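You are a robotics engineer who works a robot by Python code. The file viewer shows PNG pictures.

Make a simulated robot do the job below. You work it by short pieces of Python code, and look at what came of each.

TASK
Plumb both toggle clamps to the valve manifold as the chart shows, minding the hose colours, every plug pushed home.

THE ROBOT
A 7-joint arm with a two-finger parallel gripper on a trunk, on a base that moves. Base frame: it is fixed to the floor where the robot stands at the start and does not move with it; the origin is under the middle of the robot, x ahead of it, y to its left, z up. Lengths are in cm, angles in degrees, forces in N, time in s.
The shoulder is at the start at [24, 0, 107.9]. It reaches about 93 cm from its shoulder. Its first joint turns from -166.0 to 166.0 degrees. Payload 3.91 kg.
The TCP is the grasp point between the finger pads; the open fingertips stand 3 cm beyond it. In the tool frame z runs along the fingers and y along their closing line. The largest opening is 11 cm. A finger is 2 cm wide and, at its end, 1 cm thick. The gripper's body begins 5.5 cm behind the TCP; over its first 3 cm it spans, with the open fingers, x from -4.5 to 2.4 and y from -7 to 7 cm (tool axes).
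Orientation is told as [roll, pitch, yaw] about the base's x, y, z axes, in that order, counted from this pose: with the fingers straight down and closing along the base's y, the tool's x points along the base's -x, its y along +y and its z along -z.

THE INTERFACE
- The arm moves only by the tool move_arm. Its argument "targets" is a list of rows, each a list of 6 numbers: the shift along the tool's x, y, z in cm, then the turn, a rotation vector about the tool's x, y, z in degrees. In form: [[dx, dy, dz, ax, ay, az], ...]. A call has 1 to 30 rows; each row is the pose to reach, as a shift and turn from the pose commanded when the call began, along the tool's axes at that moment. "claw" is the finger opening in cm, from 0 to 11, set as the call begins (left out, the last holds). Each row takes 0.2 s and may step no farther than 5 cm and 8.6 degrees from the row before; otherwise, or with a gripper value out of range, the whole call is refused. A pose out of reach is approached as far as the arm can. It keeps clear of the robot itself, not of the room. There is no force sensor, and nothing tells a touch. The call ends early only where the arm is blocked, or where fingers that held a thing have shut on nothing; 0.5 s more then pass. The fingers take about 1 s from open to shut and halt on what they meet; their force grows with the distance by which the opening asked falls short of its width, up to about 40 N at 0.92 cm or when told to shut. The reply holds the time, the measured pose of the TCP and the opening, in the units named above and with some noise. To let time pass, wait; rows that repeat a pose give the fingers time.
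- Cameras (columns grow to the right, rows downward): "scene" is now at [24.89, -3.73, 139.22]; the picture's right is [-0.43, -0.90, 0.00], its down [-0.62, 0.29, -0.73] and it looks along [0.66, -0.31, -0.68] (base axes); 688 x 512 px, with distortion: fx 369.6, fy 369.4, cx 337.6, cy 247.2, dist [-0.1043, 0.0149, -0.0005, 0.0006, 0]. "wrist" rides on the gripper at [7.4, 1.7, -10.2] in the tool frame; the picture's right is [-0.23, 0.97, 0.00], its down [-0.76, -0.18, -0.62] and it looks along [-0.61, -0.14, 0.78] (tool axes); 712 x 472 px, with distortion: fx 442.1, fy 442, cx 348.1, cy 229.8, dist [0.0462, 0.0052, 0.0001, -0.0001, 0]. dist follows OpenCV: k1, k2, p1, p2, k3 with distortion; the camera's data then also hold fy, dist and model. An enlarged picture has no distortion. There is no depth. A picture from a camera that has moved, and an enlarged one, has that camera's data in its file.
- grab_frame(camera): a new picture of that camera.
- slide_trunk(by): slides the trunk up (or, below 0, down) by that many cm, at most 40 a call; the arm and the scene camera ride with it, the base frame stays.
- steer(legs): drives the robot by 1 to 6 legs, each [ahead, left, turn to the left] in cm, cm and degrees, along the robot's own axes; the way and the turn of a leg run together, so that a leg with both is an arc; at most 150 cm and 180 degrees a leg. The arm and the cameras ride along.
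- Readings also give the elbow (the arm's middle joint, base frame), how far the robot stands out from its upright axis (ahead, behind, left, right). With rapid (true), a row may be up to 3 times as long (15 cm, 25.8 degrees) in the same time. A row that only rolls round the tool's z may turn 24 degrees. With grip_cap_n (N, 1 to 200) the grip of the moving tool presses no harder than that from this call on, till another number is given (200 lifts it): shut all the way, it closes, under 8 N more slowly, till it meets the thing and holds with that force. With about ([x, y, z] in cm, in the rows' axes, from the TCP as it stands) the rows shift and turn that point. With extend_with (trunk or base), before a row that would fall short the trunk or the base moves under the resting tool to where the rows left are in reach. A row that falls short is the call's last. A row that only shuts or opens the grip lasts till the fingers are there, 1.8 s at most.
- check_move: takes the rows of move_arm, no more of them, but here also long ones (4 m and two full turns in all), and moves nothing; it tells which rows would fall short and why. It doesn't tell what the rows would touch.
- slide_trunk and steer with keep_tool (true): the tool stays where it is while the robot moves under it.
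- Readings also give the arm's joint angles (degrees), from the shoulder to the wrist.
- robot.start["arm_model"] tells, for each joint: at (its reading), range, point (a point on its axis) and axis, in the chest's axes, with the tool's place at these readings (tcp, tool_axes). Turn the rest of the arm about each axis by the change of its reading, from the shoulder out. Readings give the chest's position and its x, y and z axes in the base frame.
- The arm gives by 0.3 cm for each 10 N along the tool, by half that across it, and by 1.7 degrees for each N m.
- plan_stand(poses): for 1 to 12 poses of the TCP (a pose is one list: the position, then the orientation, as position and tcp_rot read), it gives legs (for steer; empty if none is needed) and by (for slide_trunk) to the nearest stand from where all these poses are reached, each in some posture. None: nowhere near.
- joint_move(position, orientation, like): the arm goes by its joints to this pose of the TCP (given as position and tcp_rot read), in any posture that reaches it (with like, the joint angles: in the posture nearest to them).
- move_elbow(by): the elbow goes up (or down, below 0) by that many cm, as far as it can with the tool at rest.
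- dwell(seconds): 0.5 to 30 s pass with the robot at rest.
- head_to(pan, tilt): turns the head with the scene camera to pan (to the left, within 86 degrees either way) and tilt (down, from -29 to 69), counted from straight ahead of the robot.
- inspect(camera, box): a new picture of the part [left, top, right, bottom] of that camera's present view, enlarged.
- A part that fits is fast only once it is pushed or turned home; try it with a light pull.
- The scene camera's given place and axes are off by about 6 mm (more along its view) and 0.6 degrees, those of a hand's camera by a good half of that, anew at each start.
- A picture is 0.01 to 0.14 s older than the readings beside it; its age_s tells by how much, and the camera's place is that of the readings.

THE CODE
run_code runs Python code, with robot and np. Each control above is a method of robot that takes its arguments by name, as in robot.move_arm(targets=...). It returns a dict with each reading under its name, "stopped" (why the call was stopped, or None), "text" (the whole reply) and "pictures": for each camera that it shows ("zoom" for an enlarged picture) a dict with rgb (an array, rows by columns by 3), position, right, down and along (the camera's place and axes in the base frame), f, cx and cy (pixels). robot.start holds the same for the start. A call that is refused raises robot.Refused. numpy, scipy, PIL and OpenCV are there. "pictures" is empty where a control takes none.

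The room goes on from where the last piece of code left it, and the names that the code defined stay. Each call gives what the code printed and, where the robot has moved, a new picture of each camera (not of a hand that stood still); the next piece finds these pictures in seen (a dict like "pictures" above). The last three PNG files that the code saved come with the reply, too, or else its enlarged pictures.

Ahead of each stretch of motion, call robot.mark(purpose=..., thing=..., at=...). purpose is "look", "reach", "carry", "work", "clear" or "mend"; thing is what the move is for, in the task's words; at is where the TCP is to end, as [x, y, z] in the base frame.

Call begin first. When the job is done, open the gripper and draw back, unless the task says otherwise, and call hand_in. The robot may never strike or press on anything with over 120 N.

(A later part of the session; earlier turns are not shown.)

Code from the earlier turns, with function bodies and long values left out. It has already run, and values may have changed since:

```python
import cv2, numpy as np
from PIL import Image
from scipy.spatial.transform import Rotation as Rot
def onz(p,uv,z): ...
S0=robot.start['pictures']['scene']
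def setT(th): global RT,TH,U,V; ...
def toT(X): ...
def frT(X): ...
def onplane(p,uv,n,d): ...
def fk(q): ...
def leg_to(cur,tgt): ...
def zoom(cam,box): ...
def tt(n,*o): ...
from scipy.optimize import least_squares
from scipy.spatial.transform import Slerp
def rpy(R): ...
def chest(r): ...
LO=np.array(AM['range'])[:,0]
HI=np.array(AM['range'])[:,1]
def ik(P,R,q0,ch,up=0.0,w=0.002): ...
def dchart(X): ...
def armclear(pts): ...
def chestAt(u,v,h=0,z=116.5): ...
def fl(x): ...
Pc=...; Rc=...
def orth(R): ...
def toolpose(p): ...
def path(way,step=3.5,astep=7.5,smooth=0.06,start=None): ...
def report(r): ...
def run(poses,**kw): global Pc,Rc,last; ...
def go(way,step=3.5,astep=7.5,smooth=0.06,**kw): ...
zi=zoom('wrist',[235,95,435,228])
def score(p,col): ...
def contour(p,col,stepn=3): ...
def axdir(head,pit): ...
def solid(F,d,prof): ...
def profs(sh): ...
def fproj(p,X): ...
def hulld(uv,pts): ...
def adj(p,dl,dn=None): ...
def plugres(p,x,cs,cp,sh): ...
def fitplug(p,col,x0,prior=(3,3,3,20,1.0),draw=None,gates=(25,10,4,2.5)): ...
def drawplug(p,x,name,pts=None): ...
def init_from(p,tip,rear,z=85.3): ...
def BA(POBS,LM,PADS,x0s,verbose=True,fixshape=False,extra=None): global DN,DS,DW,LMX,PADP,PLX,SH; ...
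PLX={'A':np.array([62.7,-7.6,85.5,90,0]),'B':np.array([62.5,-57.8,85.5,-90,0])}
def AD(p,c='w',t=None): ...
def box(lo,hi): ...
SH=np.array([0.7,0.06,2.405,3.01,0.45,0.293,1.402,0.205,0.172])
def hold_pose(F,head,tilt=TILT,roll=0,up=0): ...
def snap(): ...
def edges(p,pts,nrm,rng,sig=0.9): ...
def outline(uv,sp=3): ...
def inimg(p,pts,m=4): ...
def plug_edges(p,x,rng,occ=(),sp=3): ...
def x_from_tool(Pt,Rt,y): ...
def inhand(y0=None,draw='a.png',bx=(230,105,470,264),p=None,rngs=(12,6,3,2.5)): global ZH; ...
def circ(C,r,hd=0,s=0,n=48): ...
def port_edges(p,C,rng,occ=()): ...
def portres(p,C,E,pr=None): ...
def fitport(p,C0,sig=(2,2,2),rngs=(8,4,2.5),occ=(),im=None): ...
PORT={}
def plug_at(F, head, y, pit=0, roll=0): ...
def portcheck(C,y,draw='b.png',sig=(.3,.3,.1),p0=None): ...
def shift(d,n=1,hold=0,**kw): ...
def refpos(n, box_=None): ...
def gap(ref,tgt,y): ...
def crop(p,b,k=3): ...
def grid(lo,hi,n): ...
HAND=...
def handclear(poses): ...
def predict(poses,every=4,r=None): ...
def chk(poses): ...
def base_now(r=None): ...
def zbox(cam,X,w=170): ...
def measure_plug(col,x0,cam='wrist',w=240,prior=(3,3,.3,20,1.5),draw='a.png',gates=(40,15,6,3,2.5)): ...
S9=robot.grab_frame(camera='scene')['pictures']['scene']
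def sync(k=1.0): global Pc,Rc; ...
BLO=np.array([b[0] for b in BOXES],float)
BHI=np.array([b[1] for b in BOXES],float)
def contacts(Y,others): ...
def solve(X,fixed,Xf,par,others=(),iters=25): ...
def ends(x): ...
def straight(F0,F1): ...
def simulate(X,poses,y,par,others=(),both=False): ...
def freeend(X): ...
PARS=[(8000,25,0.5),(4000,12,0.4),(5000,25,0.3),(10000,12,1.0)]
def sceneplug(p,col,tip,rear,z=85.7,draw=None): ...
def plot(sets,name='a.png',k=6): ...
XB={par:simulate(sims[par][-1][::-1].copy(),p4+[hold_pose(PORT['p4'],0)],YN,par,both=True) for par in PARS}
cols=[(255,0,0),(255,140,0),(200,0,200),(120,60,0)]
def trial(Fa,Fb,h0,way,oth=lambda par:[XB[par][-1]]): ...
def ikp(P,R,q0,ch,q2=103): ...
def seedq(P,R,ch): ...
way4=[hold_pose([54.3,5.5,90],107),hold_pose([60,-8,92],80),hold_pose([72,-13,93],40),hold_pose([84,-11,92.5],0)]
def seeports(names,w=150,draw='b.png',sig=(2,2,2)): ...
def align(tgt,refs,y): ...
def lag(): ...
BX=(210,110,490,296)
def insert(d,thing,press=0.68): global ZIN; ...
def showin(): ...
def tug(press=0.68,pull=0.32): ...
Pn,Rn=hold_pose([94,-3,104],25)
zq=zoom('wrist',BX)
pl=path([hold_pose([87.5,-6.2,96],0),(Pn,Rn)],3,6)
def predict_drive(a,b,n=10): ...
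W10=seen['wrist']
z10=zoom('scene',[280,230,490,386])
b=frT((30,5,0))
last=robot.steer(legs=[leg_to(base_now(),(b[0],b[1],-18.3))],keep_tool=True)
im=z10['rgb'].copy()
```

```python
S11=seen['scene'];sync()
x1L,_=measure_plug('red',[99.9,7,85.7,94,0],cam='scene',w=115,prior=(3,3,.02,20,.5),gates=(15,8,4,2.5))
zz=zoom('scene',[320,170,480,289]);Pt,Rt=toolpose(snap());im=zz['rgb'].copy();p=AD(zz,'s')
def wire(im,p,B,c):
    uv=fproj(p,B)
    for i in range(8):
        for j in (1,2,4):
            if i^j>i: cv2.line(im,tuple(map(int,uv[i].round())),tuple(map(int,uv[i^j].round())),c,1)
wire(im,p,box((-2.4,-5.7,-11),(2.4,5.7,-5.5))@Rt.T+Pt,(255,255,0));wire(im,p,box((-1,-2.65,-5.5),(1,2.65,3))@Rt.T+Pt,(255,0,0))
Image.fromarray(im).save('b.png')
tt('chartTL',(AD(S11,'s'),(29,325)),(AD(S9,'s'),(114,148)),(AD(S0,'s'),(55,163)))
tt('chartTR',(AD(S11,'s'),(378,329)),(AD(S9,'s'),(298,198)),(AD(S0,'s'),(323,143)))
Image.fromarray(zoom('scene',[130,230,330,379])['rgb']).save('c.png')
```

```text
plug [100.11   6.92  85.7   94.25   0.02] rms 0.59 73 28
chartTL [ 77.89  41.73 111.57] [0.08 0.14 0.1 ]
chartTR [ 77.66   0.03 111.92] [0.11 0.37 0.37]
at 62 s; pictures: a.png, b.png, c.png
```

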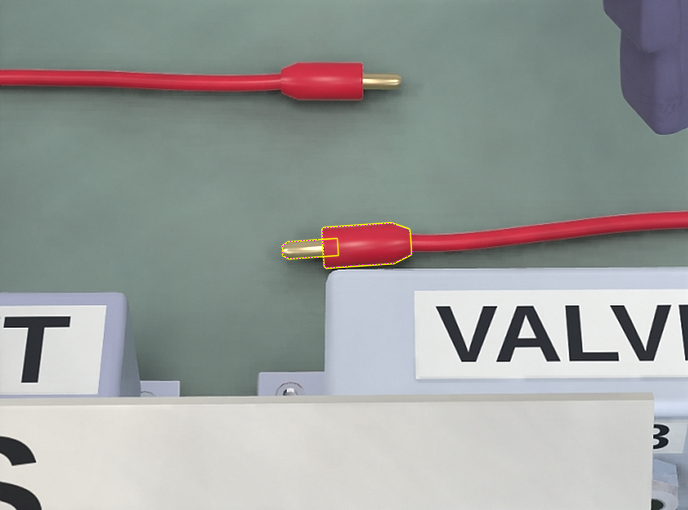

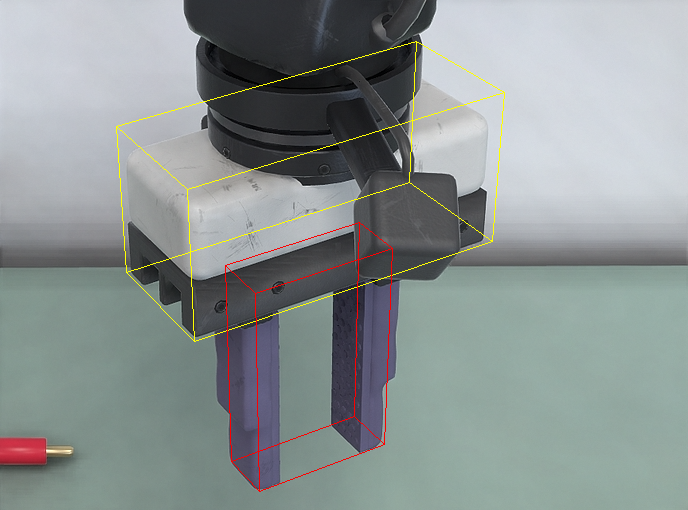

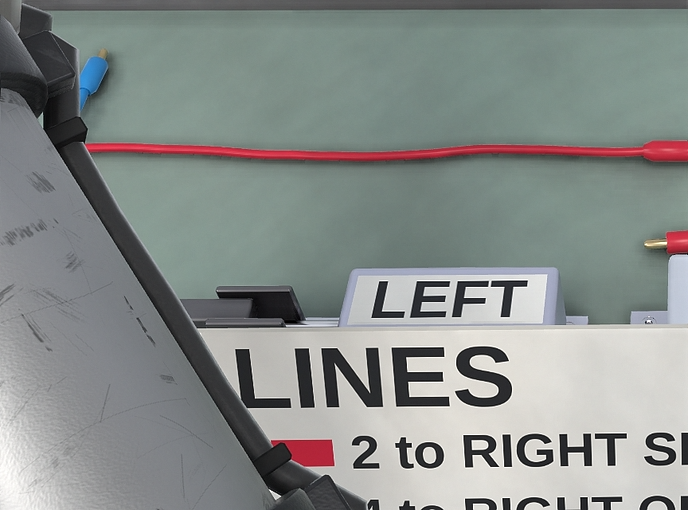

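```python
CT=np.array([77.8,111.9]);CV=(-0.2,42.0)
HAND['body']=np.vstack([grid((-2.5,-5.8,-11),(2.5,5.8,-5.5),(3,7,4)),grid((-4.6,-3,-11),(-2.5,3,-6.5),(2,3,3))])
pl=path([hold_pose([100.3,5.5,96],88),hold_pose([x1L[0],x1L[1],88.2],x1L[3])],3.2,7);predict(pl,3);chk(pl)
run(pl)
x1L,_=measure_plug('red',x1L)
```

```text
2 [ 94.8  -1.8 104.4] [ -52.  123.  100.  114. -131.  -69.  -90.] e 0.00 elbow [ 75.  27. 135.] [19.3 22.1 21.4 20. ]
5 [ 97.1   0.8 102. ] [ -54.  123.  105.  113. -130.  -62. -103.] e 0.00 elbow [ 75.  28. 135.] [19.5 21.3 20.5 20.9]
8 [99.3  3.4 99.5] [ -54.  124.  111.  111. -130.  -55. -117.] e 0.00 elbow [ 75.  28. 135.] [19.6 20.6 19.6 22. ]
11 [100.2   5.6  92.2] [ -51.  120.  122.  111. -124.  -45. -129.] e 0.00 elbow [ 76.  28. 133.] [17.8 17.1 16.3 22.2]
12 [100.2   5.9  90.7] [ -50.  119.  123.  111. -123.  -43. -131.] e 0.00 elbow [ 77.  28. 132.] [17.3 16.4 15.7 22.1]
rows 13 min arm [17.31 16.4  15.66 19.54] {'fing': 14.0, 'body': 11.6, 'cam': 10.6, 'wrist': 14.7}
every row is in reach
t 65.4 stopped None tcpT [100.13   5.97  90.62] err [-0.06  0.11 -0.12] [-0.11  0.09  0.23] w 3.25
   q [-59.4, 101.6, 107.2, 111.0, -103.3, -60.6, -140.4] elbowT [ 74.79  33.72 122.95] chest [ 43.92   5.06 116.61] clear [11.26  9.31 10.17 22.1 ]
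plug [100.15   6.89  85.57  94.17   0.28] rms 0.54 197 62
   in tool [-2.02 -0.2   4.76 -0.15 12.31] camTCP-cmd [-0.14  0.04 -0.09] meas-cmd [-0.06  0.11 -0.12]
at 65 s; pictures: scene, wrist, a.png
```

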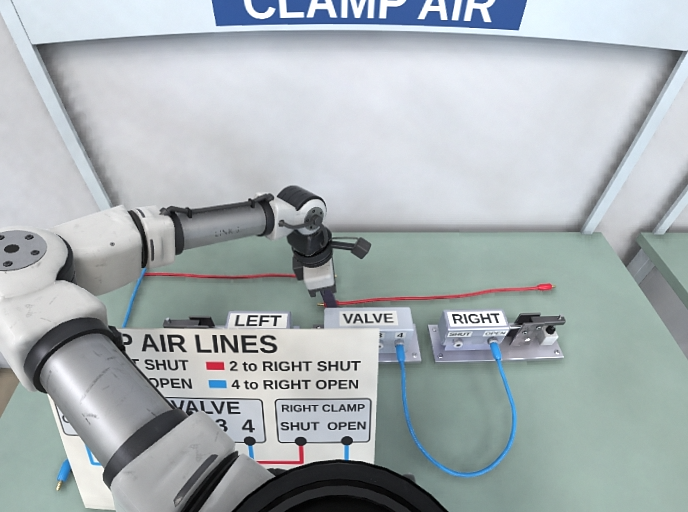

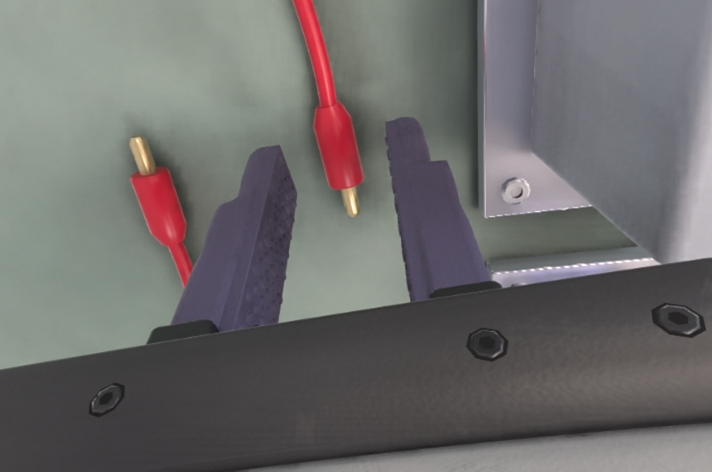

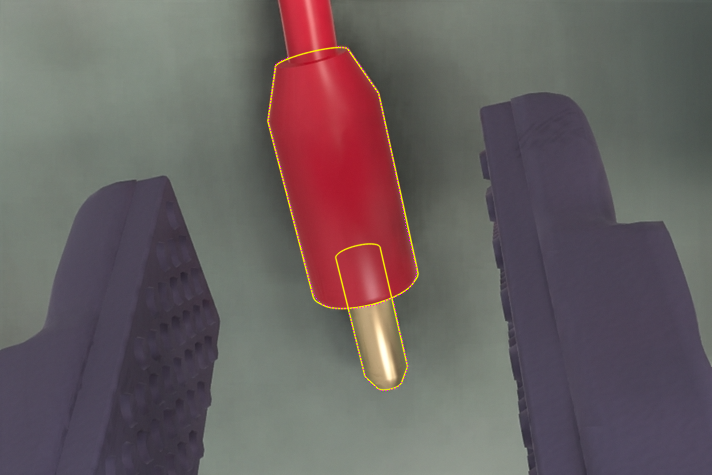

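```python
def measure2(col,x0,w=240,prior=(3,3,3,20,30),draw='a.png',gates=(40,15,6,3),first=None):
    x0=np.array(x0,float);z=zbox('wrist',toT(frT(x0[:3])-0.8*axdir(x0[3],x0[4])),w);p=AD(z)
    x,cs,cp,e=fitplug(p,col,x0,prior=prior if first is None else first,gates=gates);xc=x.copy()
    for g in (3,2.5):
        cs,cp=plug_edges(p,x,g,sp=2);s=least_squares(lambda a:np.r_[plugres(p,a,cs,cp,SH),3*(a-x0)/np.array(prior)],x,loss='cauchy',f_scale=0.8);x=s.x
    if draw: drawplug(p,x,draw,np.vstack([cs,cp]))
    Pt,Rt=toolpose(z);dt=Rt.T@axdir(x[3],x[4]);y=np.r_[Rt.T@(frT(x[:3])-Pt),np.degrees(np.arctan2(dt[1],-dt[0])),np.degrees(np.arcsin(-dt[2]))]
    print('colour',xc,'edge',x,'mad %.2f'%np.median(np.abs(s.fun)),'\n   in tool',y,'camTCP-cmd',toT(Pt-Pc));return x,y
def edgefit(p,x,prior=(3,3,3,20,30)):
    x0=np.array(x,float);x=x0.copy()
    for g in (5,3,2.5):
        cs,cp=plug_edges(p,x,g,sp=2);x=least_squares(lambda a:np.r_[plugres(p,a,cs,cp,SH),3*(a-x0)/np.array(prior)],x,loss='cauchy',f_scale=0.8).x
    return x
print('blue check',edgefit(AD(zi,'w',3),PLX['B']))
x1L,y=measure2('red',x1L)
YG=np.array([-1.62,0,2.28,0,12.])
def rel_grasp(x,z=None,pit=None,tilt=None):
    # target from a plug pose measured in the present picture's pose frame, applied as a relative move
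    Pt,Rt=toolpose(snap());yy=YG.copy()
    if tilt is not None: yy[4]=tilt;yy[2]=2.62-1.65*np.sin(np.radians(tilt));yy[0]=-1.65*np.cos(np.radians(tilt))
    P,R=plug_at([x[0],x[1],x[2] if z is None else z],x[3],yy,x[4] if pit is None else pit)
    return Pc+(P-Pt),R
P,R=rel_grasp(x1L,z=0.5*x1L[2]+0.5*85.7,pit=0);print(toT(P))
go([(P,R)],step=1.8)
x1L,yL=measure2('red',x1L)
```

```text
blue check [ 62.65 -57.7   85.78 -90.08  -0.4 ]
colour [100.16   6.9   85.54  94.21   0.62] edge [100.14   6.83  85.72  94.    -1.09] mad 0.19 
   in tool [-1.92 -0.18  4.63 -0.32 10.95] camTCP-cmd [-0.14  0.04 -0.09]
[100.35   5.68  88.37]
t 66.4 stopped None tcpT [100.45   5.64  88.43] err [ 0.1  -0.05  0.06] [-0.01  0.1   0.28] w 3.25
   q [-58.2, 99.4, 109.2, 109.7, -101.0, -59.4, -140.5] elbowT [ 75.63  33.17 121.23] chest [ 43.93   5.06 116.6 ] clear [ 9.64  7.96  9.41 22.65]
colour [100.09   6.82  85.56  94.24   0.88] edge [100.08   6.75  85.69  94.02  -1.03] mad 0.17 
   in tool [-1.64  0.12  2.37 -0.22 10.98] camTCP-cmd [-0.07 -0.03 -0.02]
at 66 s; pictures: scene, wrist, a.png
```

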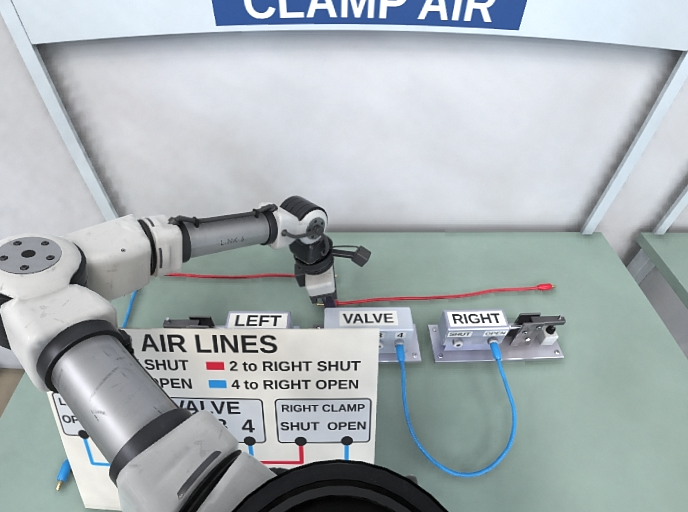

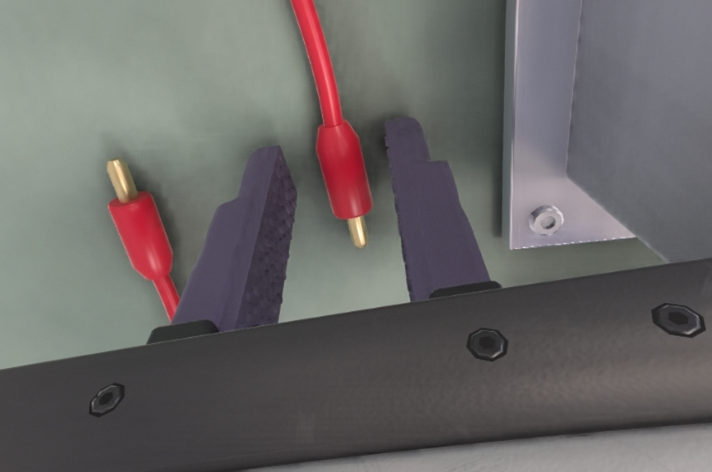

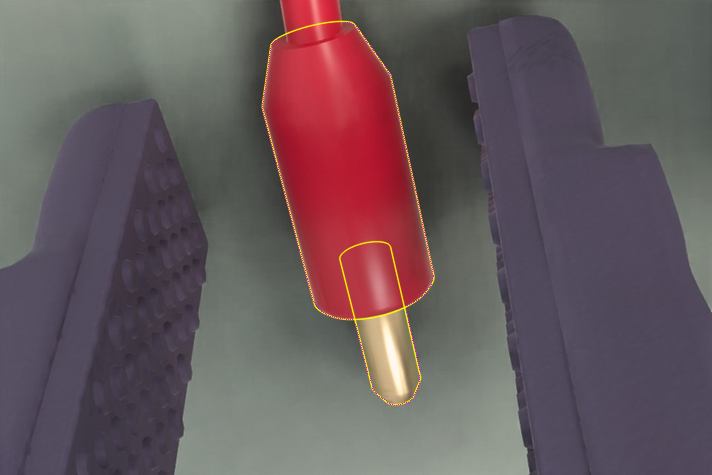

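```python
run([(Pc+frT([-0.08,0,-0.13]),Rc)]*2,claw=0)
Y0=np.array([-1.61,0,2.29,0,12.2]);H=Y0.copy();y=inhand(bx=BX)
HP=lambda *w:hold_pose(w[:3],*w[3:])
LOG=[((15.1,-27.7,0),[-2.4,119.6,104.5,120.5,-115.4,-78.2,-17.9],[],[-0.2,106.7,108.5,120.4,-102.3,-79.7,-23.9],4),
((15.1,-27.7,0),[-0.2,106.7,108.5,120.4,-102.3,-79.7,-23.9],[],[-0.5,104.2,111.9,121.0,-97.3,-75.2,-25.2],3),
((15.1,-27.7,0),[-0.7,104.1,111.9,121.2,-97.0,-75.0,-25.4],[HP(62.8,-57.2,92,-88),HP(70,-50,100,-60),HP(80,-36,98,-22)],[-51.7,104.0,102.4,107.6,-109.8,-81.5,-50.8],18),
((15.1,-27.7,0),[-41.0,121.8,129.3,99.2,-131.3,-62.6,-30.4],[HP(86.8,-23.2,94.5,0)],[-64.9,122.2,108.5,116.5,-124.5,-68.7,-50.7],6),
((16,-35,25),[-36.0,118.7,106.6,114.5,-122.5,-71.3,-55.6],[HP(64,-13,94,62),HP(55.5,-1,91,95)],[-101.6,105.6,107.5,127.4,-105.4,-63.9,-101.7],16),
((16,-35,25),[-99.6,103.6,111.5,125.9,-101.9,-61.6,-102.7],way4[:-1],[-40.2,99.5,100.2,100.1,-104.3,-88.3,-33.1],21),
((16,-35,25),[-33.4,117.5,118.6,100.0,-121.8,-70.8,-25.5],[],[-36.0,109.0,114.8,93.1,-114.6,-77.0,-21.8],5),
((16,-35,25),[-36.0,109.0,114.8,93.1,-114.6,-77.0,-21.8],[],[-33.6,107.2,114.5,88.1,-114.2,-79.3,-20.1],14),
((16,-35,25),[-33.6,107.2,114.5,88.1,-114.2,-79.3,-20.1],[HP(87.5,-6.2,96,0)],[-28.3,109.0,103.4,65.2,-119.6,-96.7,-34.0],7),
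((30,5,-.5),[-50.3,122.5,95.3,114.7,-131.0,-74.9,-79.8],[HP(100.3,5.5,96,88)],[-59.4,101.6,107.2,111.0,-103.3,-60.6,-140.4],13),
((30,5,-.5),[-59.4,101.6,107.2,111.0,-103.3,-60.6,-140.4],[],[-58.2,99.4,109.2,109.7,-101.0,-59.4,-140.5],3)]
def track(q,poses,ch,zone=0.1,gain=0.5,sub=2):
    c,C=ch;q=np.array(q,float);out=[]
    for P,R in poses:
        for it in range(6):
            t,Rr,pts,ax=fk(q);J=np.r_[np.cross(ax,t-pts).T/100,ax.T]
            e=np.r_[(C.T@(P-c)-t)/100,Rot.from_matrix(C.T@R@Rr.T).as_rotvec()];Ji=np.linalg.pinv(J)
            m=zone*(HI-LO);push=np.clip(q,LO+m,HI-m)-q
            q=q+np.degrees(Ji@e)*(0.5 if it==0 else 1)+((np.eye(7)-Ji@J)@push*gain if it<4 else 0)
        out.append(q.copy())
    return out
for zone,gain in [(0,0),(0.08,1),(0.1,0.5),(0.1,1.5),(0.12,0.5)]:
    errs=[]
    for st,qa,mid,qb,n in LOG:
        ch=chestAt(*st);c,C=ch;ta,Ra,_,_=fk(qa);tb,Rb,_,_=fk(qb)
        ps=path(list(mid)+[(C@tb+c,orth(C@Rb))],0.3,0.6,start=(C@ta+c,orth(C@Ra)));ps=[ps[int(round(i))] for i in np.linspace(0,len(ps)-1,n+1)[1:]]
        errs.append(track(qa,ps,ch,zone,gain)[-1][1]-qb[1])
    print(zone,gain,np.round(errs,1))
```

```text
t 67.2 stopped None tcpT [100.28   5.87  88.24] err [0.   0.19 0.  ] [-0.01  0.1  -0.12] w 1.26
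   q [-58.3, 99.3, 109.3, 109.9, -100.8, -59.4, -140.3] elbowT [ 75.83  33.53 121.41] chest [ 43.93   5.06 116.6 ] clear [ 9.59  7.87  9.3  22.55]
plug [100.04   6.84  85.87  95.5    6.17] in tool [-1.6   0.06  2.16  1.61 18.14] mad 0.38 103 19 sd [0.04 0.02 0.1  0.79 4.46]
0 0 [ 6.6 -0.3  8.1 14.1 20.5  0.6  4.7  0.5  4.1 17.4  0.3]
0.08 1 [ -1.3  -0.3   0.1 -12.9   0.6   0.6  -1.4   0.5   0.3   2.6   0.3]
0.1 0.5 [ -3.1  -0.8  -3.7 -15.1  -3.   -0.9  -3.7  -2.6  -0.5  -1.    1.4]
0.1 1.5 [ -5.6  -1.3  -3.8 -17.   -3.   -1.   -5.4  -2.9  -0.1  -0.6   3.6]
0.12 0.5 [ -6.4  -3.5  -4.2 -19.4  -6.7  -0.5  -7.4  -6.2  -0.4  -2.    3.3]
at 67 s; pictures: scene, wrist, a.png
```

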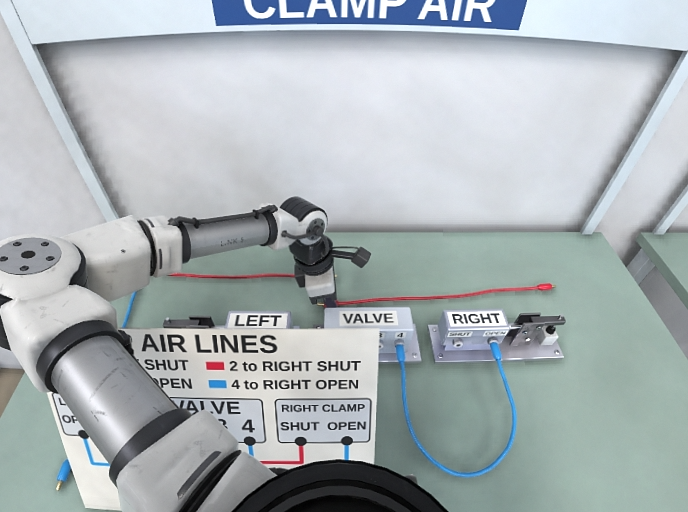

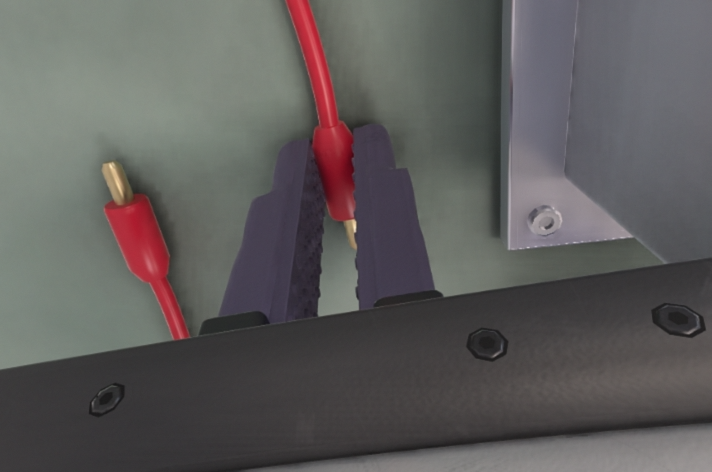

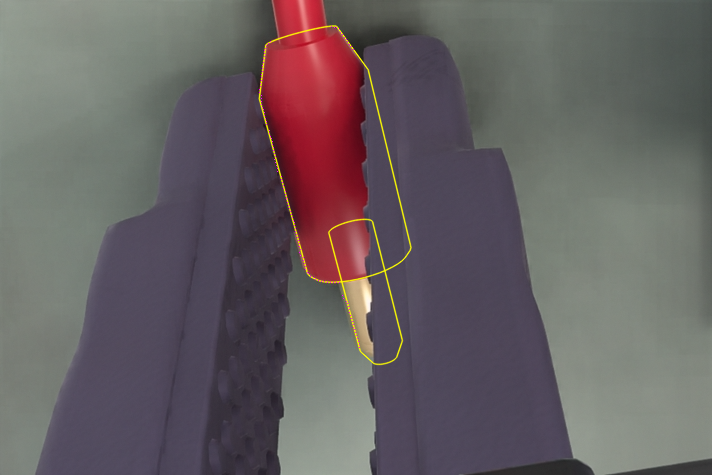

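```python
def drig(X,skip=()):
    X=np.atleast_2d(X);d=np.linalg.norm(X[:,None]-np.clip(X[:,None],BLO[None,1:],BHI[None,1:]),axis=2).min(1)
    for n,C in PORT.items():
        u0=C[0]-(3 if n in DONE else 0);du=np.maximum(np.maximum(u0-X[:,0],X[:,0]-88.7),0);dr=np.maximum(np.linalg.norm(X[:,1:]-C[1:],axis=1)-0.85,0);d=np.minimum(d,np.hypot(du,dr))
    return d
DONE={'RO','p4'}
def dense(poses,start=None,k=4):
    o=[];a=(Pc,Rc) if start is None else start
    for b in poses:
        sl=Slerp([0,1],Rot.from_matrix([a[1],b[1]]))
        o+=[(a[0]+(b[0]-a[0])*s,sl(s).as_matrix()) for s in np.arange(1,k+1)/k];a=b
    return o
def predict(poses,every=4,held=None,w=None,q=None,ch=None,start=None):
    ch=chest(last) if ch is None else ch;c,C=ch;qs=track(last['joint angles'] if q is None else q,poses,ch,0.085,1);m=np.ones(4)*99;w=(last['gripper_width'] if w is None else w)/2
    for i,((P,R),q) in enumerate(zip(poses,qs)):
        pts=toT(fk(q)[2]@C.T+c);m=np.minimum(m,armclear(pts))
        if i%every==every-1 or i==len(poses)-1: print(i,toT(P).round(1),q.round(0),'elbow',pts[3].round(0),armclear(pts).round(1))
    dp=dense(poses,start);fg=np.vstack([grid((-1,s*w,-5.5),(1,s*(w+1.05),3),(3,2,9)) for s in (1,-1)])
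    o={'fing':fg,'body':HAND['body']}
    if held is not None:
        b=np.radians(held[4]);o['plug']=solid(held[:3],np.array([-np.cos(b),0,-np.sin(b)]),[(1.4,.17),(1.2,.3),(0,.7),(-2.4,.7)])[::5]
    print('rows',len(poses),'min arm',m,'chart',handclear(dp),'rig',{k:round(float(min(drig(toT(v@R.T+P)).min() for P,R in dp)),2) for k,v in o.items()})
    return qs[-1]
PA=lambda F,hd,pit=0,roll=0:plug_at(F,hd,H,pit,roll)
C=PORT['p2']
way=[PA([100,6,97],92),PA([93,1,100],72),PA([85,-0.5,98],50),PA([84.7,0.3,93],25),PA(C+[-2.2,0,0.4],3),PA(C+[-1.85,0,0],0)]
pl=path(way,2.6,5.5,smooth=0.04);predict(pl,4,held=H);chk(pl)
PARS=[(8000,25,0.5),(10000,12,1.0),(9000,18,0.75),(8000,12,0.85)]
XB1=XB[(8000,25,0.5)][-1]
res={}
for par in PARS:
    X=straight([100.1,6.8,85.7],[103.75,-43.05,85.7]);res[par]=simulate(solve(X,[0,1],X[:2],par),pl+[PA(C,0)],H,par,[XB1]);print(par,freeend(res[par][-1]))
plot([(XB1,(0,0,255),2)]+[(res[par][-1],c,2) for par,c in zip(PARS,cols)]+[(X,(255,180,180),1) for X in res[PARS[2]][::4]])
```

```text
3 [100.    5.   97.2] [ -61.  106.  100.  112. -110.  -66. -138.] elbow [ 74.  33. 126.] [14.1 12.7 13.3 22. ]
7 [ 93.2   0.5 102.1] [ -62.  108.   91.  122. -114.  -72. -130.] elbow [ 73.  34. 128.] [15.9 15.  15.2 16.5]
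11 [ 85.3  -1.1 100.6] [ -64.  106.   89.  134. -113.  -73. -119.] elbow [ 72.  34. 127.] [15.5 13.4 12.6  9.5]
15 [83.8 -0.4 96.6] [ -62.  102.   95.  135. -107.  -76. -100.] elbow [ 74.  34. 124.] [12.5 10.1  9.5  8.8]
19 [84.1  0.6 93.9] [ -60.  100.   99.  134. -103.  -79.  -79.] elbow [ 75.  34. 122.] [10.5  8.4  8.3  9.9]
21 [84.5  0.9 93. ] [ -59.   99.  100.  133. -101.  -80.  -71.] elbow [ 76.  33. 121.] [ 9.8  8.   8.1 10.5]
rows 22 min arm [9.83 8.04 8.08 8.46] chart {'fing': 7.0, 'body': 2.5, 'cam': 0.0, 'wrist': 3.4} rig {'fing': 2.29, 'body': 1.11, 'plug': 0.45}
every row is in reach
(8000, 25, 0.5) [ 99.87 -35.79  88.46 -43.8  -18.17]
(10000, 12, 1.0) [ 99.11 -35.54  91.4  -43.83  -3.09]
(9000, 18, 0.75) [ 99.51 -36.16  89.65 -46.32 -12.06]
(8000, 12, 0.85) [ 99.68 -36.24  90.13 -46.25  -9.41]
at 67 s; pictures: scene, wrist, a.png
```

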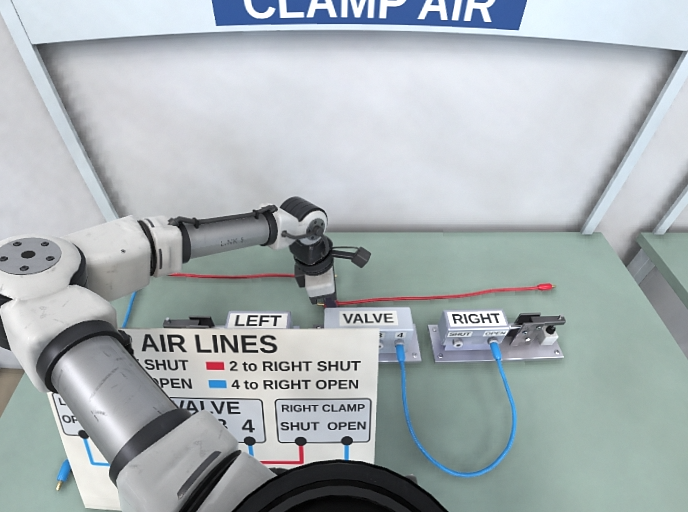

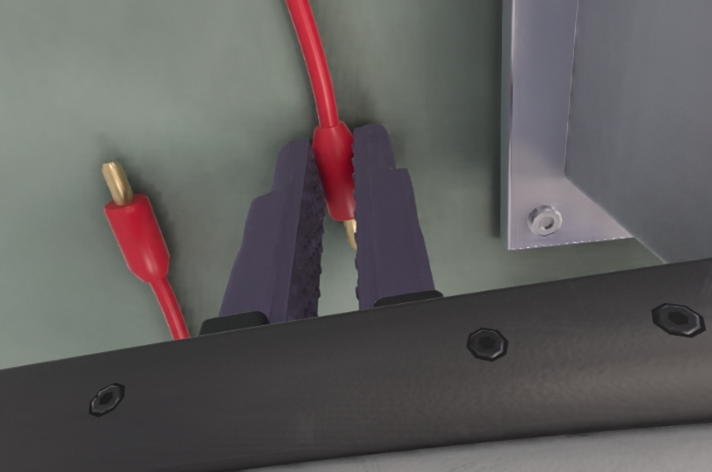

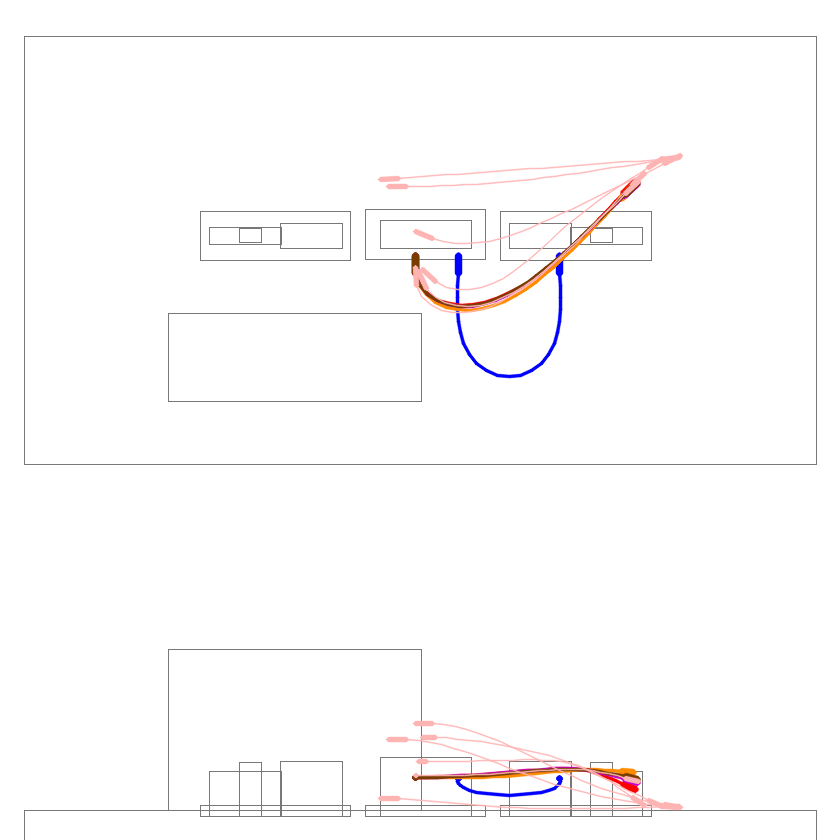

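```python
def down_to(C,s):
    # s=+1: plug arrives pointing left, -1: pointing right
    return [PA(C+[-0.8,-1.0*s,8],45*s,-12,8*s),PA(C+[-2.1,-0.4*s,3.6],17*s,-10,3*s),PA(C+[-2.1,0,0.8],3*s,-3.5),PA(C+[-1.85,0,0],0)]
way=[PA([100,6,97],92),PA([93,1,100.5],72,-5,4)]+down_to(C,1)
pl=path(way,2.6,5.5,smooth=0.03);predict(pl,4,held=H);chk(pl)
for a in pl[9:]: print(toT(a[0]),handclear([a]))
for par in PARS:
    X=straight([100.1,6.8,85.7],[103.75,-43.05,85.7]);res[par]=simulate(solve(X,[0,1],X[:2],par),pl+[PA(C,0)],H,par,[XB1]);print(par,freeend(res[par][-1]))
```

```text
3 [100.    5.   97.2] [ -61.  106.  100.  112. -110.  -66. -138.] elbow [ 74.  33. 126.] [14.1 12.7 13.3 22.1]
7 [ 93.9   0.8 102.6] [ -62.  106.   91.  118. -120.  -74. -127.] elbow [ 74.  34. 127.] [15.1 14.3 14.8 18.2]
11 [ 88.5  -0.5 101.8] [ -61.  102.   90.  122. -123.  -81. -112.] elbow [ 74.  34. 124.] [12.7 12.  12.7 15.1]
15 [85.7 -0.4 99.1] [ -59.   98.   92.  124. -120.  -86.  -96.] elbow [ 76.  34. 122.] [10.   9.4 10.5 13.1]
19 [84.6  0.4 95.6] [ -58.   96.   96.  128. -110.  -87.  -80.] elbow [ 76.  34. 120.] [ 8.   7.3  8.3 11.9]
22 [84.5  0.9 93. ] [ -59.   95.   98.  133. -100.  -84.  -72.] elbow [ 75.  34. 119.] [ 7.5  6.1  6.6 10.5]
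rows 23 min arm [ 7.48  6.12  6.65 10.55] chart {'fing': 9.6, 'body': 6.6, 'cam': 1.8, 'wrist': 5.6} rig {'fing': 2.29, 'body': 1.11, 'plug': 0.45}
every row is in reach
[ 91.    -0.15 102.56] {'fing': 11.7, 'body': 8.7, 'cam': 10.1, 'wrist': 11.5}
[ 89.73  -0.33 102.17] {'fing': 11.0, 'body': 8.0, 'cam': 8.8, 'wrist': 10.8}
[ 88.48  -0.52 101.78] {'fing': 10.3, 'body': 7.3, 'cam': 7.6, 'wrist': 10.0}
[ 87.28  -0.67 101.35] {'fing': 9.7, 'body': 6.7, 'cam': 6.4, 'wrist': 9.3}
[ 86.47  -0.68 100.73] {'fing': 9.6, 'body': 6.6, 'cam': 5.3, 'wrist': 8.7}
[86.05 -0.53 99.93] {'fing': 9.8, 'body': 6.8, 'cam': 4.4, 'wrist': 8.4}
[85.72 -0.36 99.1 ] {'fing': 10.1, 'body': 7.1, 'cam': 3.5, 'wrist': 8.0}
[85.38 -0.18 98.27] {'fing': 10.4, 'body': 7.5, 'cam': 2.7, 'wrist': 7.6}
[85.06 -0.   97.43] {'fing': 10.7, 'body': 7.8, 'cam': 2.1, 'wrist': 7.4}
[84.8   0.19 96.53] {'fing': 11.0, 'body': 8.2, 'cam': 1.9, 'wrist': 7.2}
[84.64  0.41 95.56] {'fing': 11.4, 'body': 8.6, 'cam': 1.9, 'wrist': 7.1}
[84.52  0.64 94.57] {'fing': 11.8, 'body': 9.0, 'cam': 1.8, 'wrist': 6.6}
[84.49  0.8  93.55] {'fing': 12.2, 'body': 9.3, 'cam': 1.9, 'wrist': 6.0}
[84.51  0.85 93.04] {'fing': 12.4, 'body': 9.4, 'cam': 1.9, 'wrist': 5.6}
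(8000, 25, 0.5) [ 99.66 -35.16  88.79 -42.19 -17.01]
(10000, 12, 1.0) [ 98.93 -38.06  91.81 -51.39  -4.57]
(9000, 18, 0.75) [ 99.45 -36.06  89.11 -46.16 -14.78]
(8000, 12, 0.85) [ 99.12 -35.46  91.3  -43.5   -3.92]
at 67 s; pictures: scene, wrist
```

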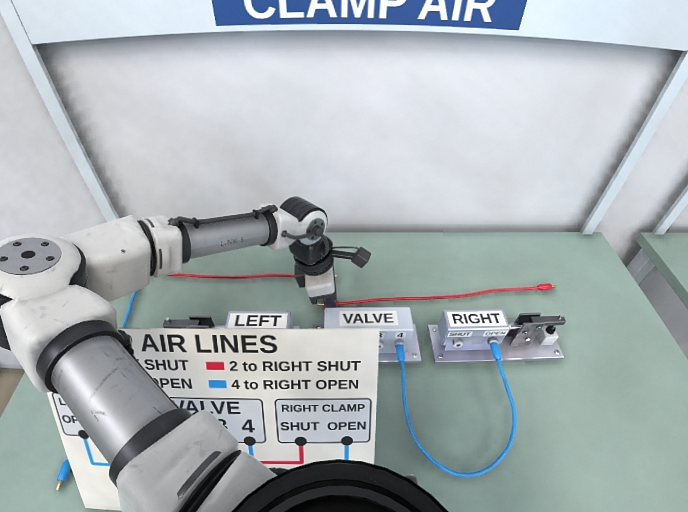

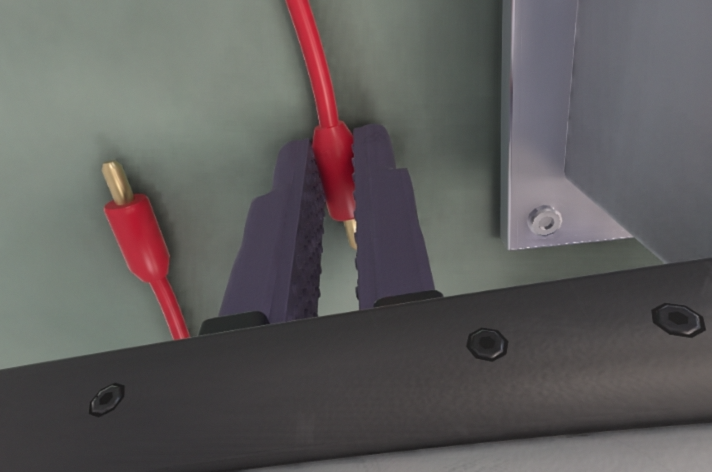

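```python
robot.mark(purpose='carry',thing='red hose plug to valve port 2',at=fl(way[-1][0]))
go(way[:3],2.6,5.5,smooth=0.06)
last=robot.move_elbow(by=8);report(last);sync()
y=inhand(bx=BX)
pl=path(way[3:],2.0,5.5,smooth=0.04);predict(pl,3,held=H)
```

```text
t 70.4 stopped None tcpT [ 86.53  -0.79 101.31] err [-0.01  0.01  0.13] [ 0.12  0.06 -0.14] w 1.26
   q [-59.8, 101.3, 90.7, 122.8, -124.7, -83.9, -106.6] elbowT [ 75.11  33.62 123.1 ] chest [ 43.78   5.06 116.43] clear [11.91 11.22 12.03 13.9 ]
t 71.6 stopped None tcpT [ 86.55  -0.8  101.31] err [ 0.   -0.    0.13] [ 0.2  -0.   -0.04] w 1.26
   q [-58.9, 113.0, 97.4, 122.8, -132.5, -74.6, -99.2] elbowT [ 74.22  31.54 130.05] chest [ 43.96   5.16 116.41] clear [17.01 16.34 15.77 14.08]
plug [86.63 -0.   98.56 46.68 -9.72] in tool [-1.67  0.01  2.33  0.4  14.31] mad 0.49 105 24 sd [0.04 0.02 0.08 0.73 4.21]
2 [85.7 -0.3 99.2] [ -58.  106.   96.  124. -125.  -80.  -92.] elbow [ 75.  33. 126.] [14.  13.1 13.2 13.1]
5 [84.8  0.2 96.5] [ -57.  104.   99.  127. -118.  -81.  -80.] elbow [ 76.  33. 124.] [12.4 11.3 11.4 12.2]
8 [84.5  0.8 93.5] [ -58.  102.  101.  132. -106.  -78.  -71.] elbow [ 76.  33. 124.] [11.6  9.7  9.3 11. ]
9 [84.5  0.9 93. ] [ -58.  102.  102.  133. -103.  -77.  -71.] elbow [ 76.  33. 123.] [11.6  9.5  9.  10.5]
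rows 10 min arm [11.62  9.47  8.96 10.55] chart {'fing': 9.3, 'body': 6.3, 'cam': 1.8, 'wrist': 5.6} rig {'fing': 2.29, 'body': 4.13, 'plug': 0.45}
at 72 s; pictures: scene, wrist, a.png
```

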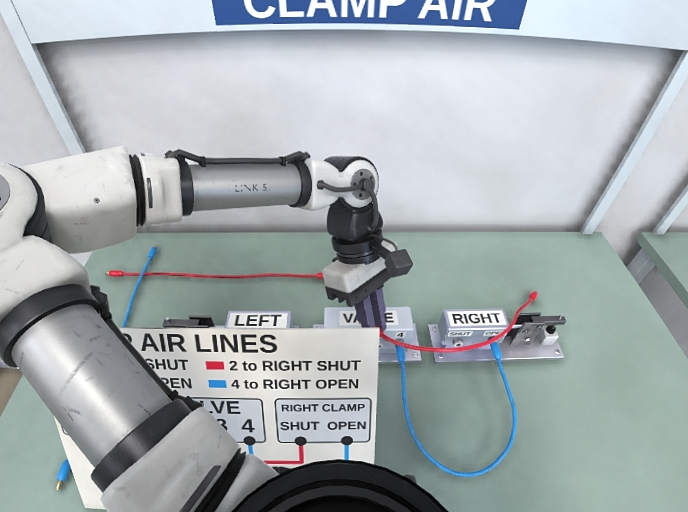

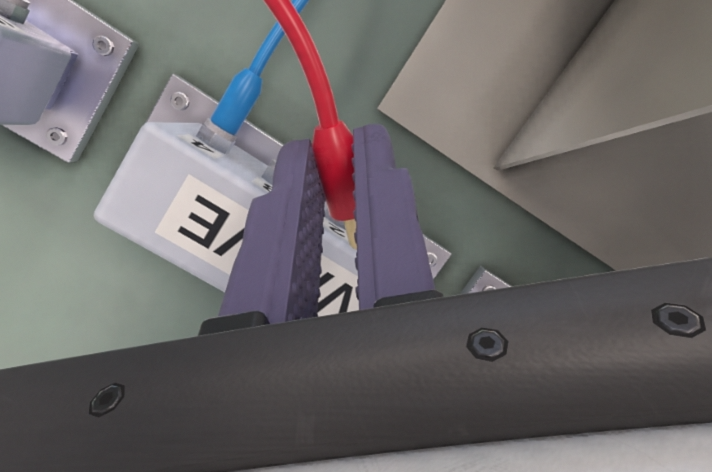

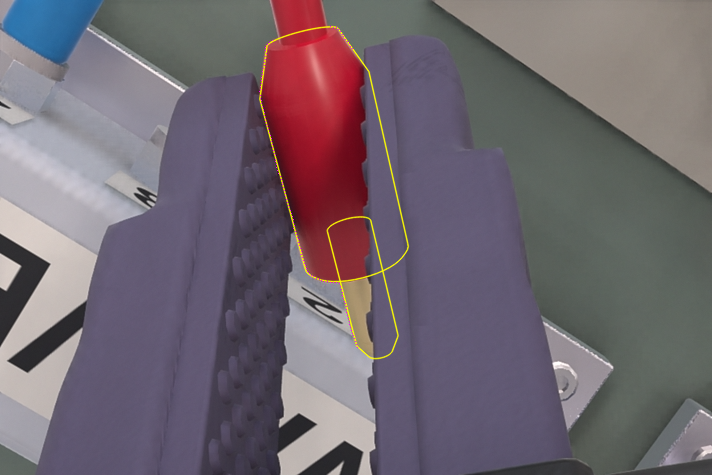

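```python
W12=snap();S12=seen['scene'];p=AD(W12)
f0=toT(onz(p,(499,167),85.2));print('foot',f0,toT(onz(p,(610,2),85.2)),toT(onz(p,(378,108),85.2)),toT(onz(p,(615,269),85.2)))
for uv in [(600,140),(711,110)]: print(toT(onplane(p,uv,V,f0[1])))
z12=zoom('wrist',[440,20,712,200]);Image.fromarray(z12['rgb']).save('a.png')
z12s=zoom('scene',[430,270,580,381]);Image.fromarray(z12s['rgb']).save('b.png')
z12f=zoom('scene',[85,225,205,314]);Image.fromarray(z12f['rgb']).save('c.png')
```

```text
foot [80.89  8.5  85.2 ] [69.88  8.08 85.2 ] [82.09 -0.06 85.2 ] [82.14 19.37 85.2 ]
[78.59  8.5  93.31]
[77.26  8.5  97.95]
at 72 s; pictures: a.png, b.png, c.png
```

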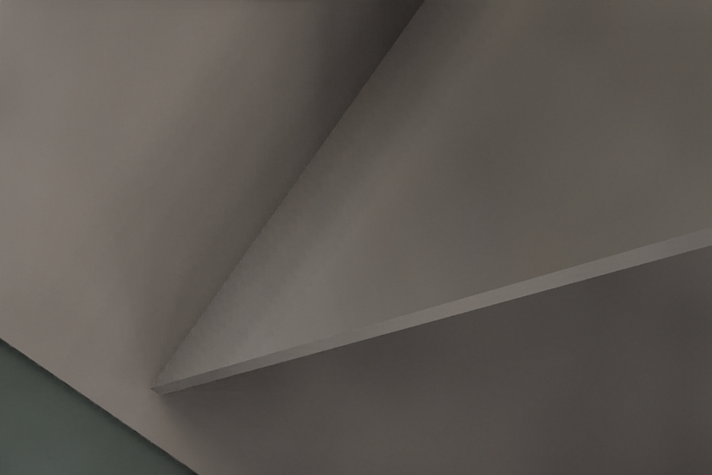

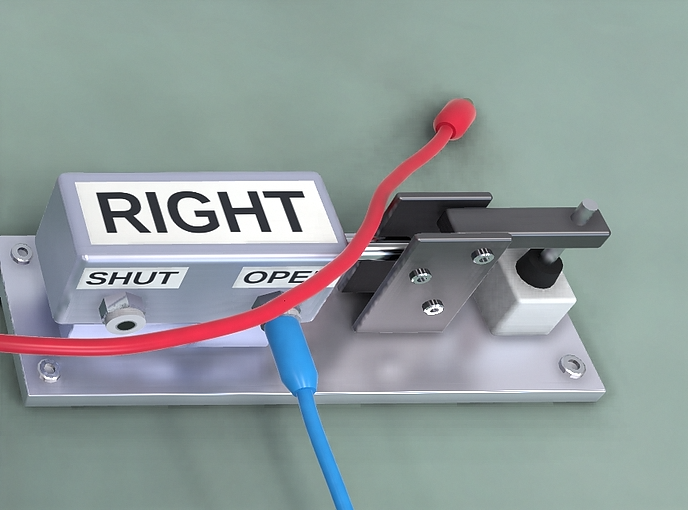

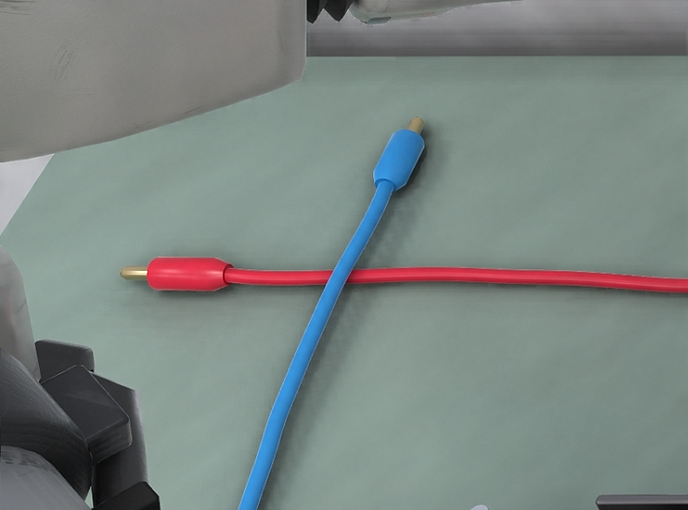

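```python
RIBS=[8.35,33.5];TRI=np.array([[63.4,85.0],[81.0,85.0],[74.8,106.6]])
def ribpt(X,v):
    Y=X[:,[0,2]];best=None;inside=np.ones(len(Y),bool)
    for i in range(3):
        a,b=TRI[i],TRI[(i+1)%3];d=b-a;q=a+np.clip((Y-a)@d/(d@d),0,1)[:,None]*d;inside&=(d[0]*(Y-a)[:,1]-d[1]*(Y-a)[:,0])>0
        best=q if best is None else np.where((np.linalg.norm(q-Y,axis=1)<np.linalg.norm(best-Y,axis=1))[:,None],q,best)
    best[inside]=Y[inside];return np.c_[best[:,0],np.full(len(Y),v),best[:,1]]
dboard=dchart
def dchart(X):
    X=np.atleast_2d(X);return np.min([dboard(X)]+[np.linalg.norm(X-ribpt(X,v),axis=1)-0.15 for v in RIBS],0)
print(handclear(dense(pl)))
H=np.array([-1.65,0,2.31,0.2,12.3])
pl=path(down_to(C,1)[1:],2.0,5.5,smooth=0.04)
run(pl)
d1,d2=align('p2',['p1'],H)
Image.fromarray(zoom('scene',[360,260,580,424])['rgb']).save('c.png')
```

```text
{'fing': 5.3, 'body': 6.1, 'cam': 1.8, 'wrist': 5.6}
t 74.8 stopped None tcpT [84.53  0.9  92.86] err [ 0.05  0.04 -0.21] [ 0.   0.2 -0.1] w 1.26
   q [-57.5, 103.4, 102.5, 132.5, -103.9, -75.8, -70.0] elbowT [ 75.94  32.73 123.94] chest [ 43.99   5.18 116.42] clear [12.05  9.83  9.18 10.74]
p1 [87.56  4.39 90.49] mad 0.26 [76, 260]
plug [85.69  0.83 90.29  0.68  1.79] in tool [-1.69  0.02  2.36  0.94 14.18] mad 0.64 103 22 sd [0.04 0.02 0.08 1.13 7.06]
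port [87.55  0.78 90.49] mad 0.26 [2, 41] tip [87.06  0.82 90.34] port-tip [ 0.49 -0.03  0.15] port-front [ 1.89 -0.03  0.15] camTCP-cmd [ 0.06 -0.03 -0.11]
refs: port-tip [ 0.5  -0.02  0.15]
at 78 s; pictures: scene, wrist, a.png, b.png, c.png
```

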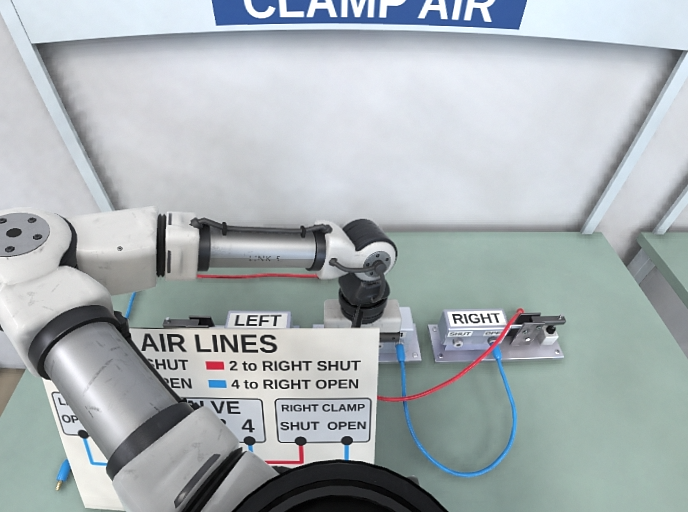

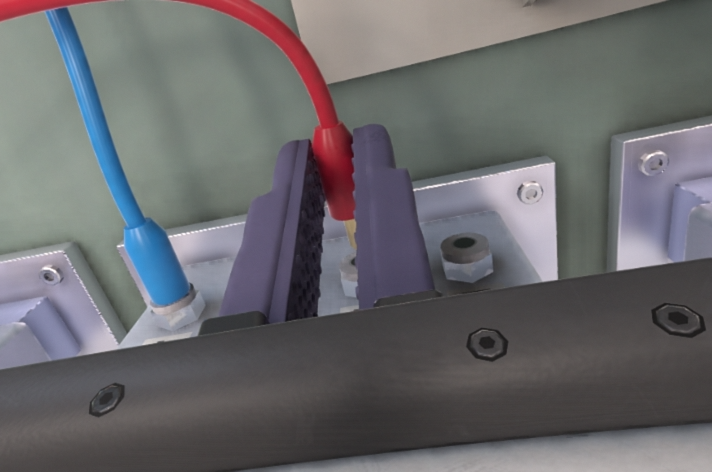

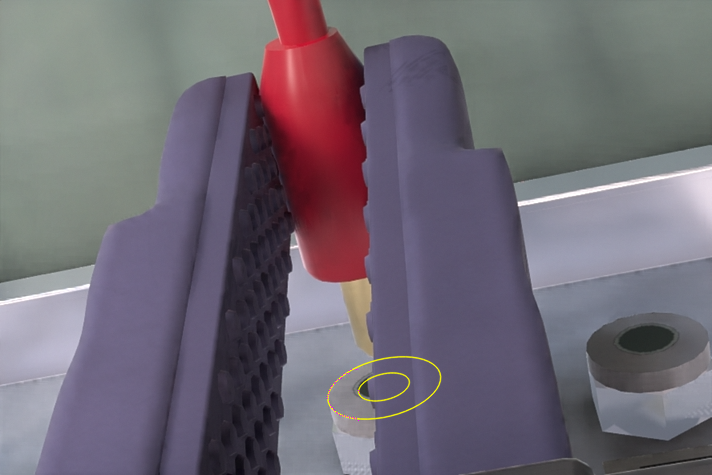

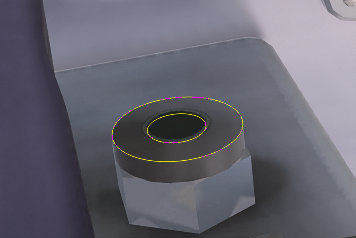

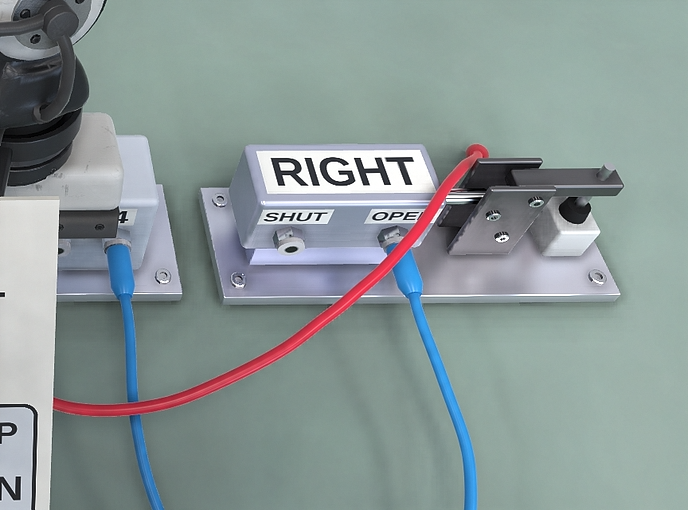

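```python
insert([0.48,-0.03,0.16],'red hose plug into valve port 2')
```

```text
t 80.4 stopped None tcpT [85.42  0.74 93.13] err [-0.19 -0.09 -0.1 ] [ 0.   0.3 -0. ] w 1.26
   q [-56.8, 103.1, 102.2, 130.5, -104.7, -76.5, -68.9] elbowT [ 76.28  32.26 123.59] chest [ 43.94   5.19 116.43] clear [11.84 10.05  9.73 11.74]
lag half [-0.2  -0.09  0.07]
t 81.5 stopped None tcpT [86.43  0.81 93.26] err [-0.61 -0.02  0.03] [ 0.   0.9 -0.1] w 1.26
   q [-55.9, 102.6, 102.2, 128.2, -105.5, -77.6, -67.3] elbowT [ 76.77  32.05 123.31] chest [ 43.92   4.91 116.56] clear [11.61 10.26 10.27 12.86]
lag home [-0.64  0.05  0.16]
at 82 s; pictures: scene, wrist, a.png
```

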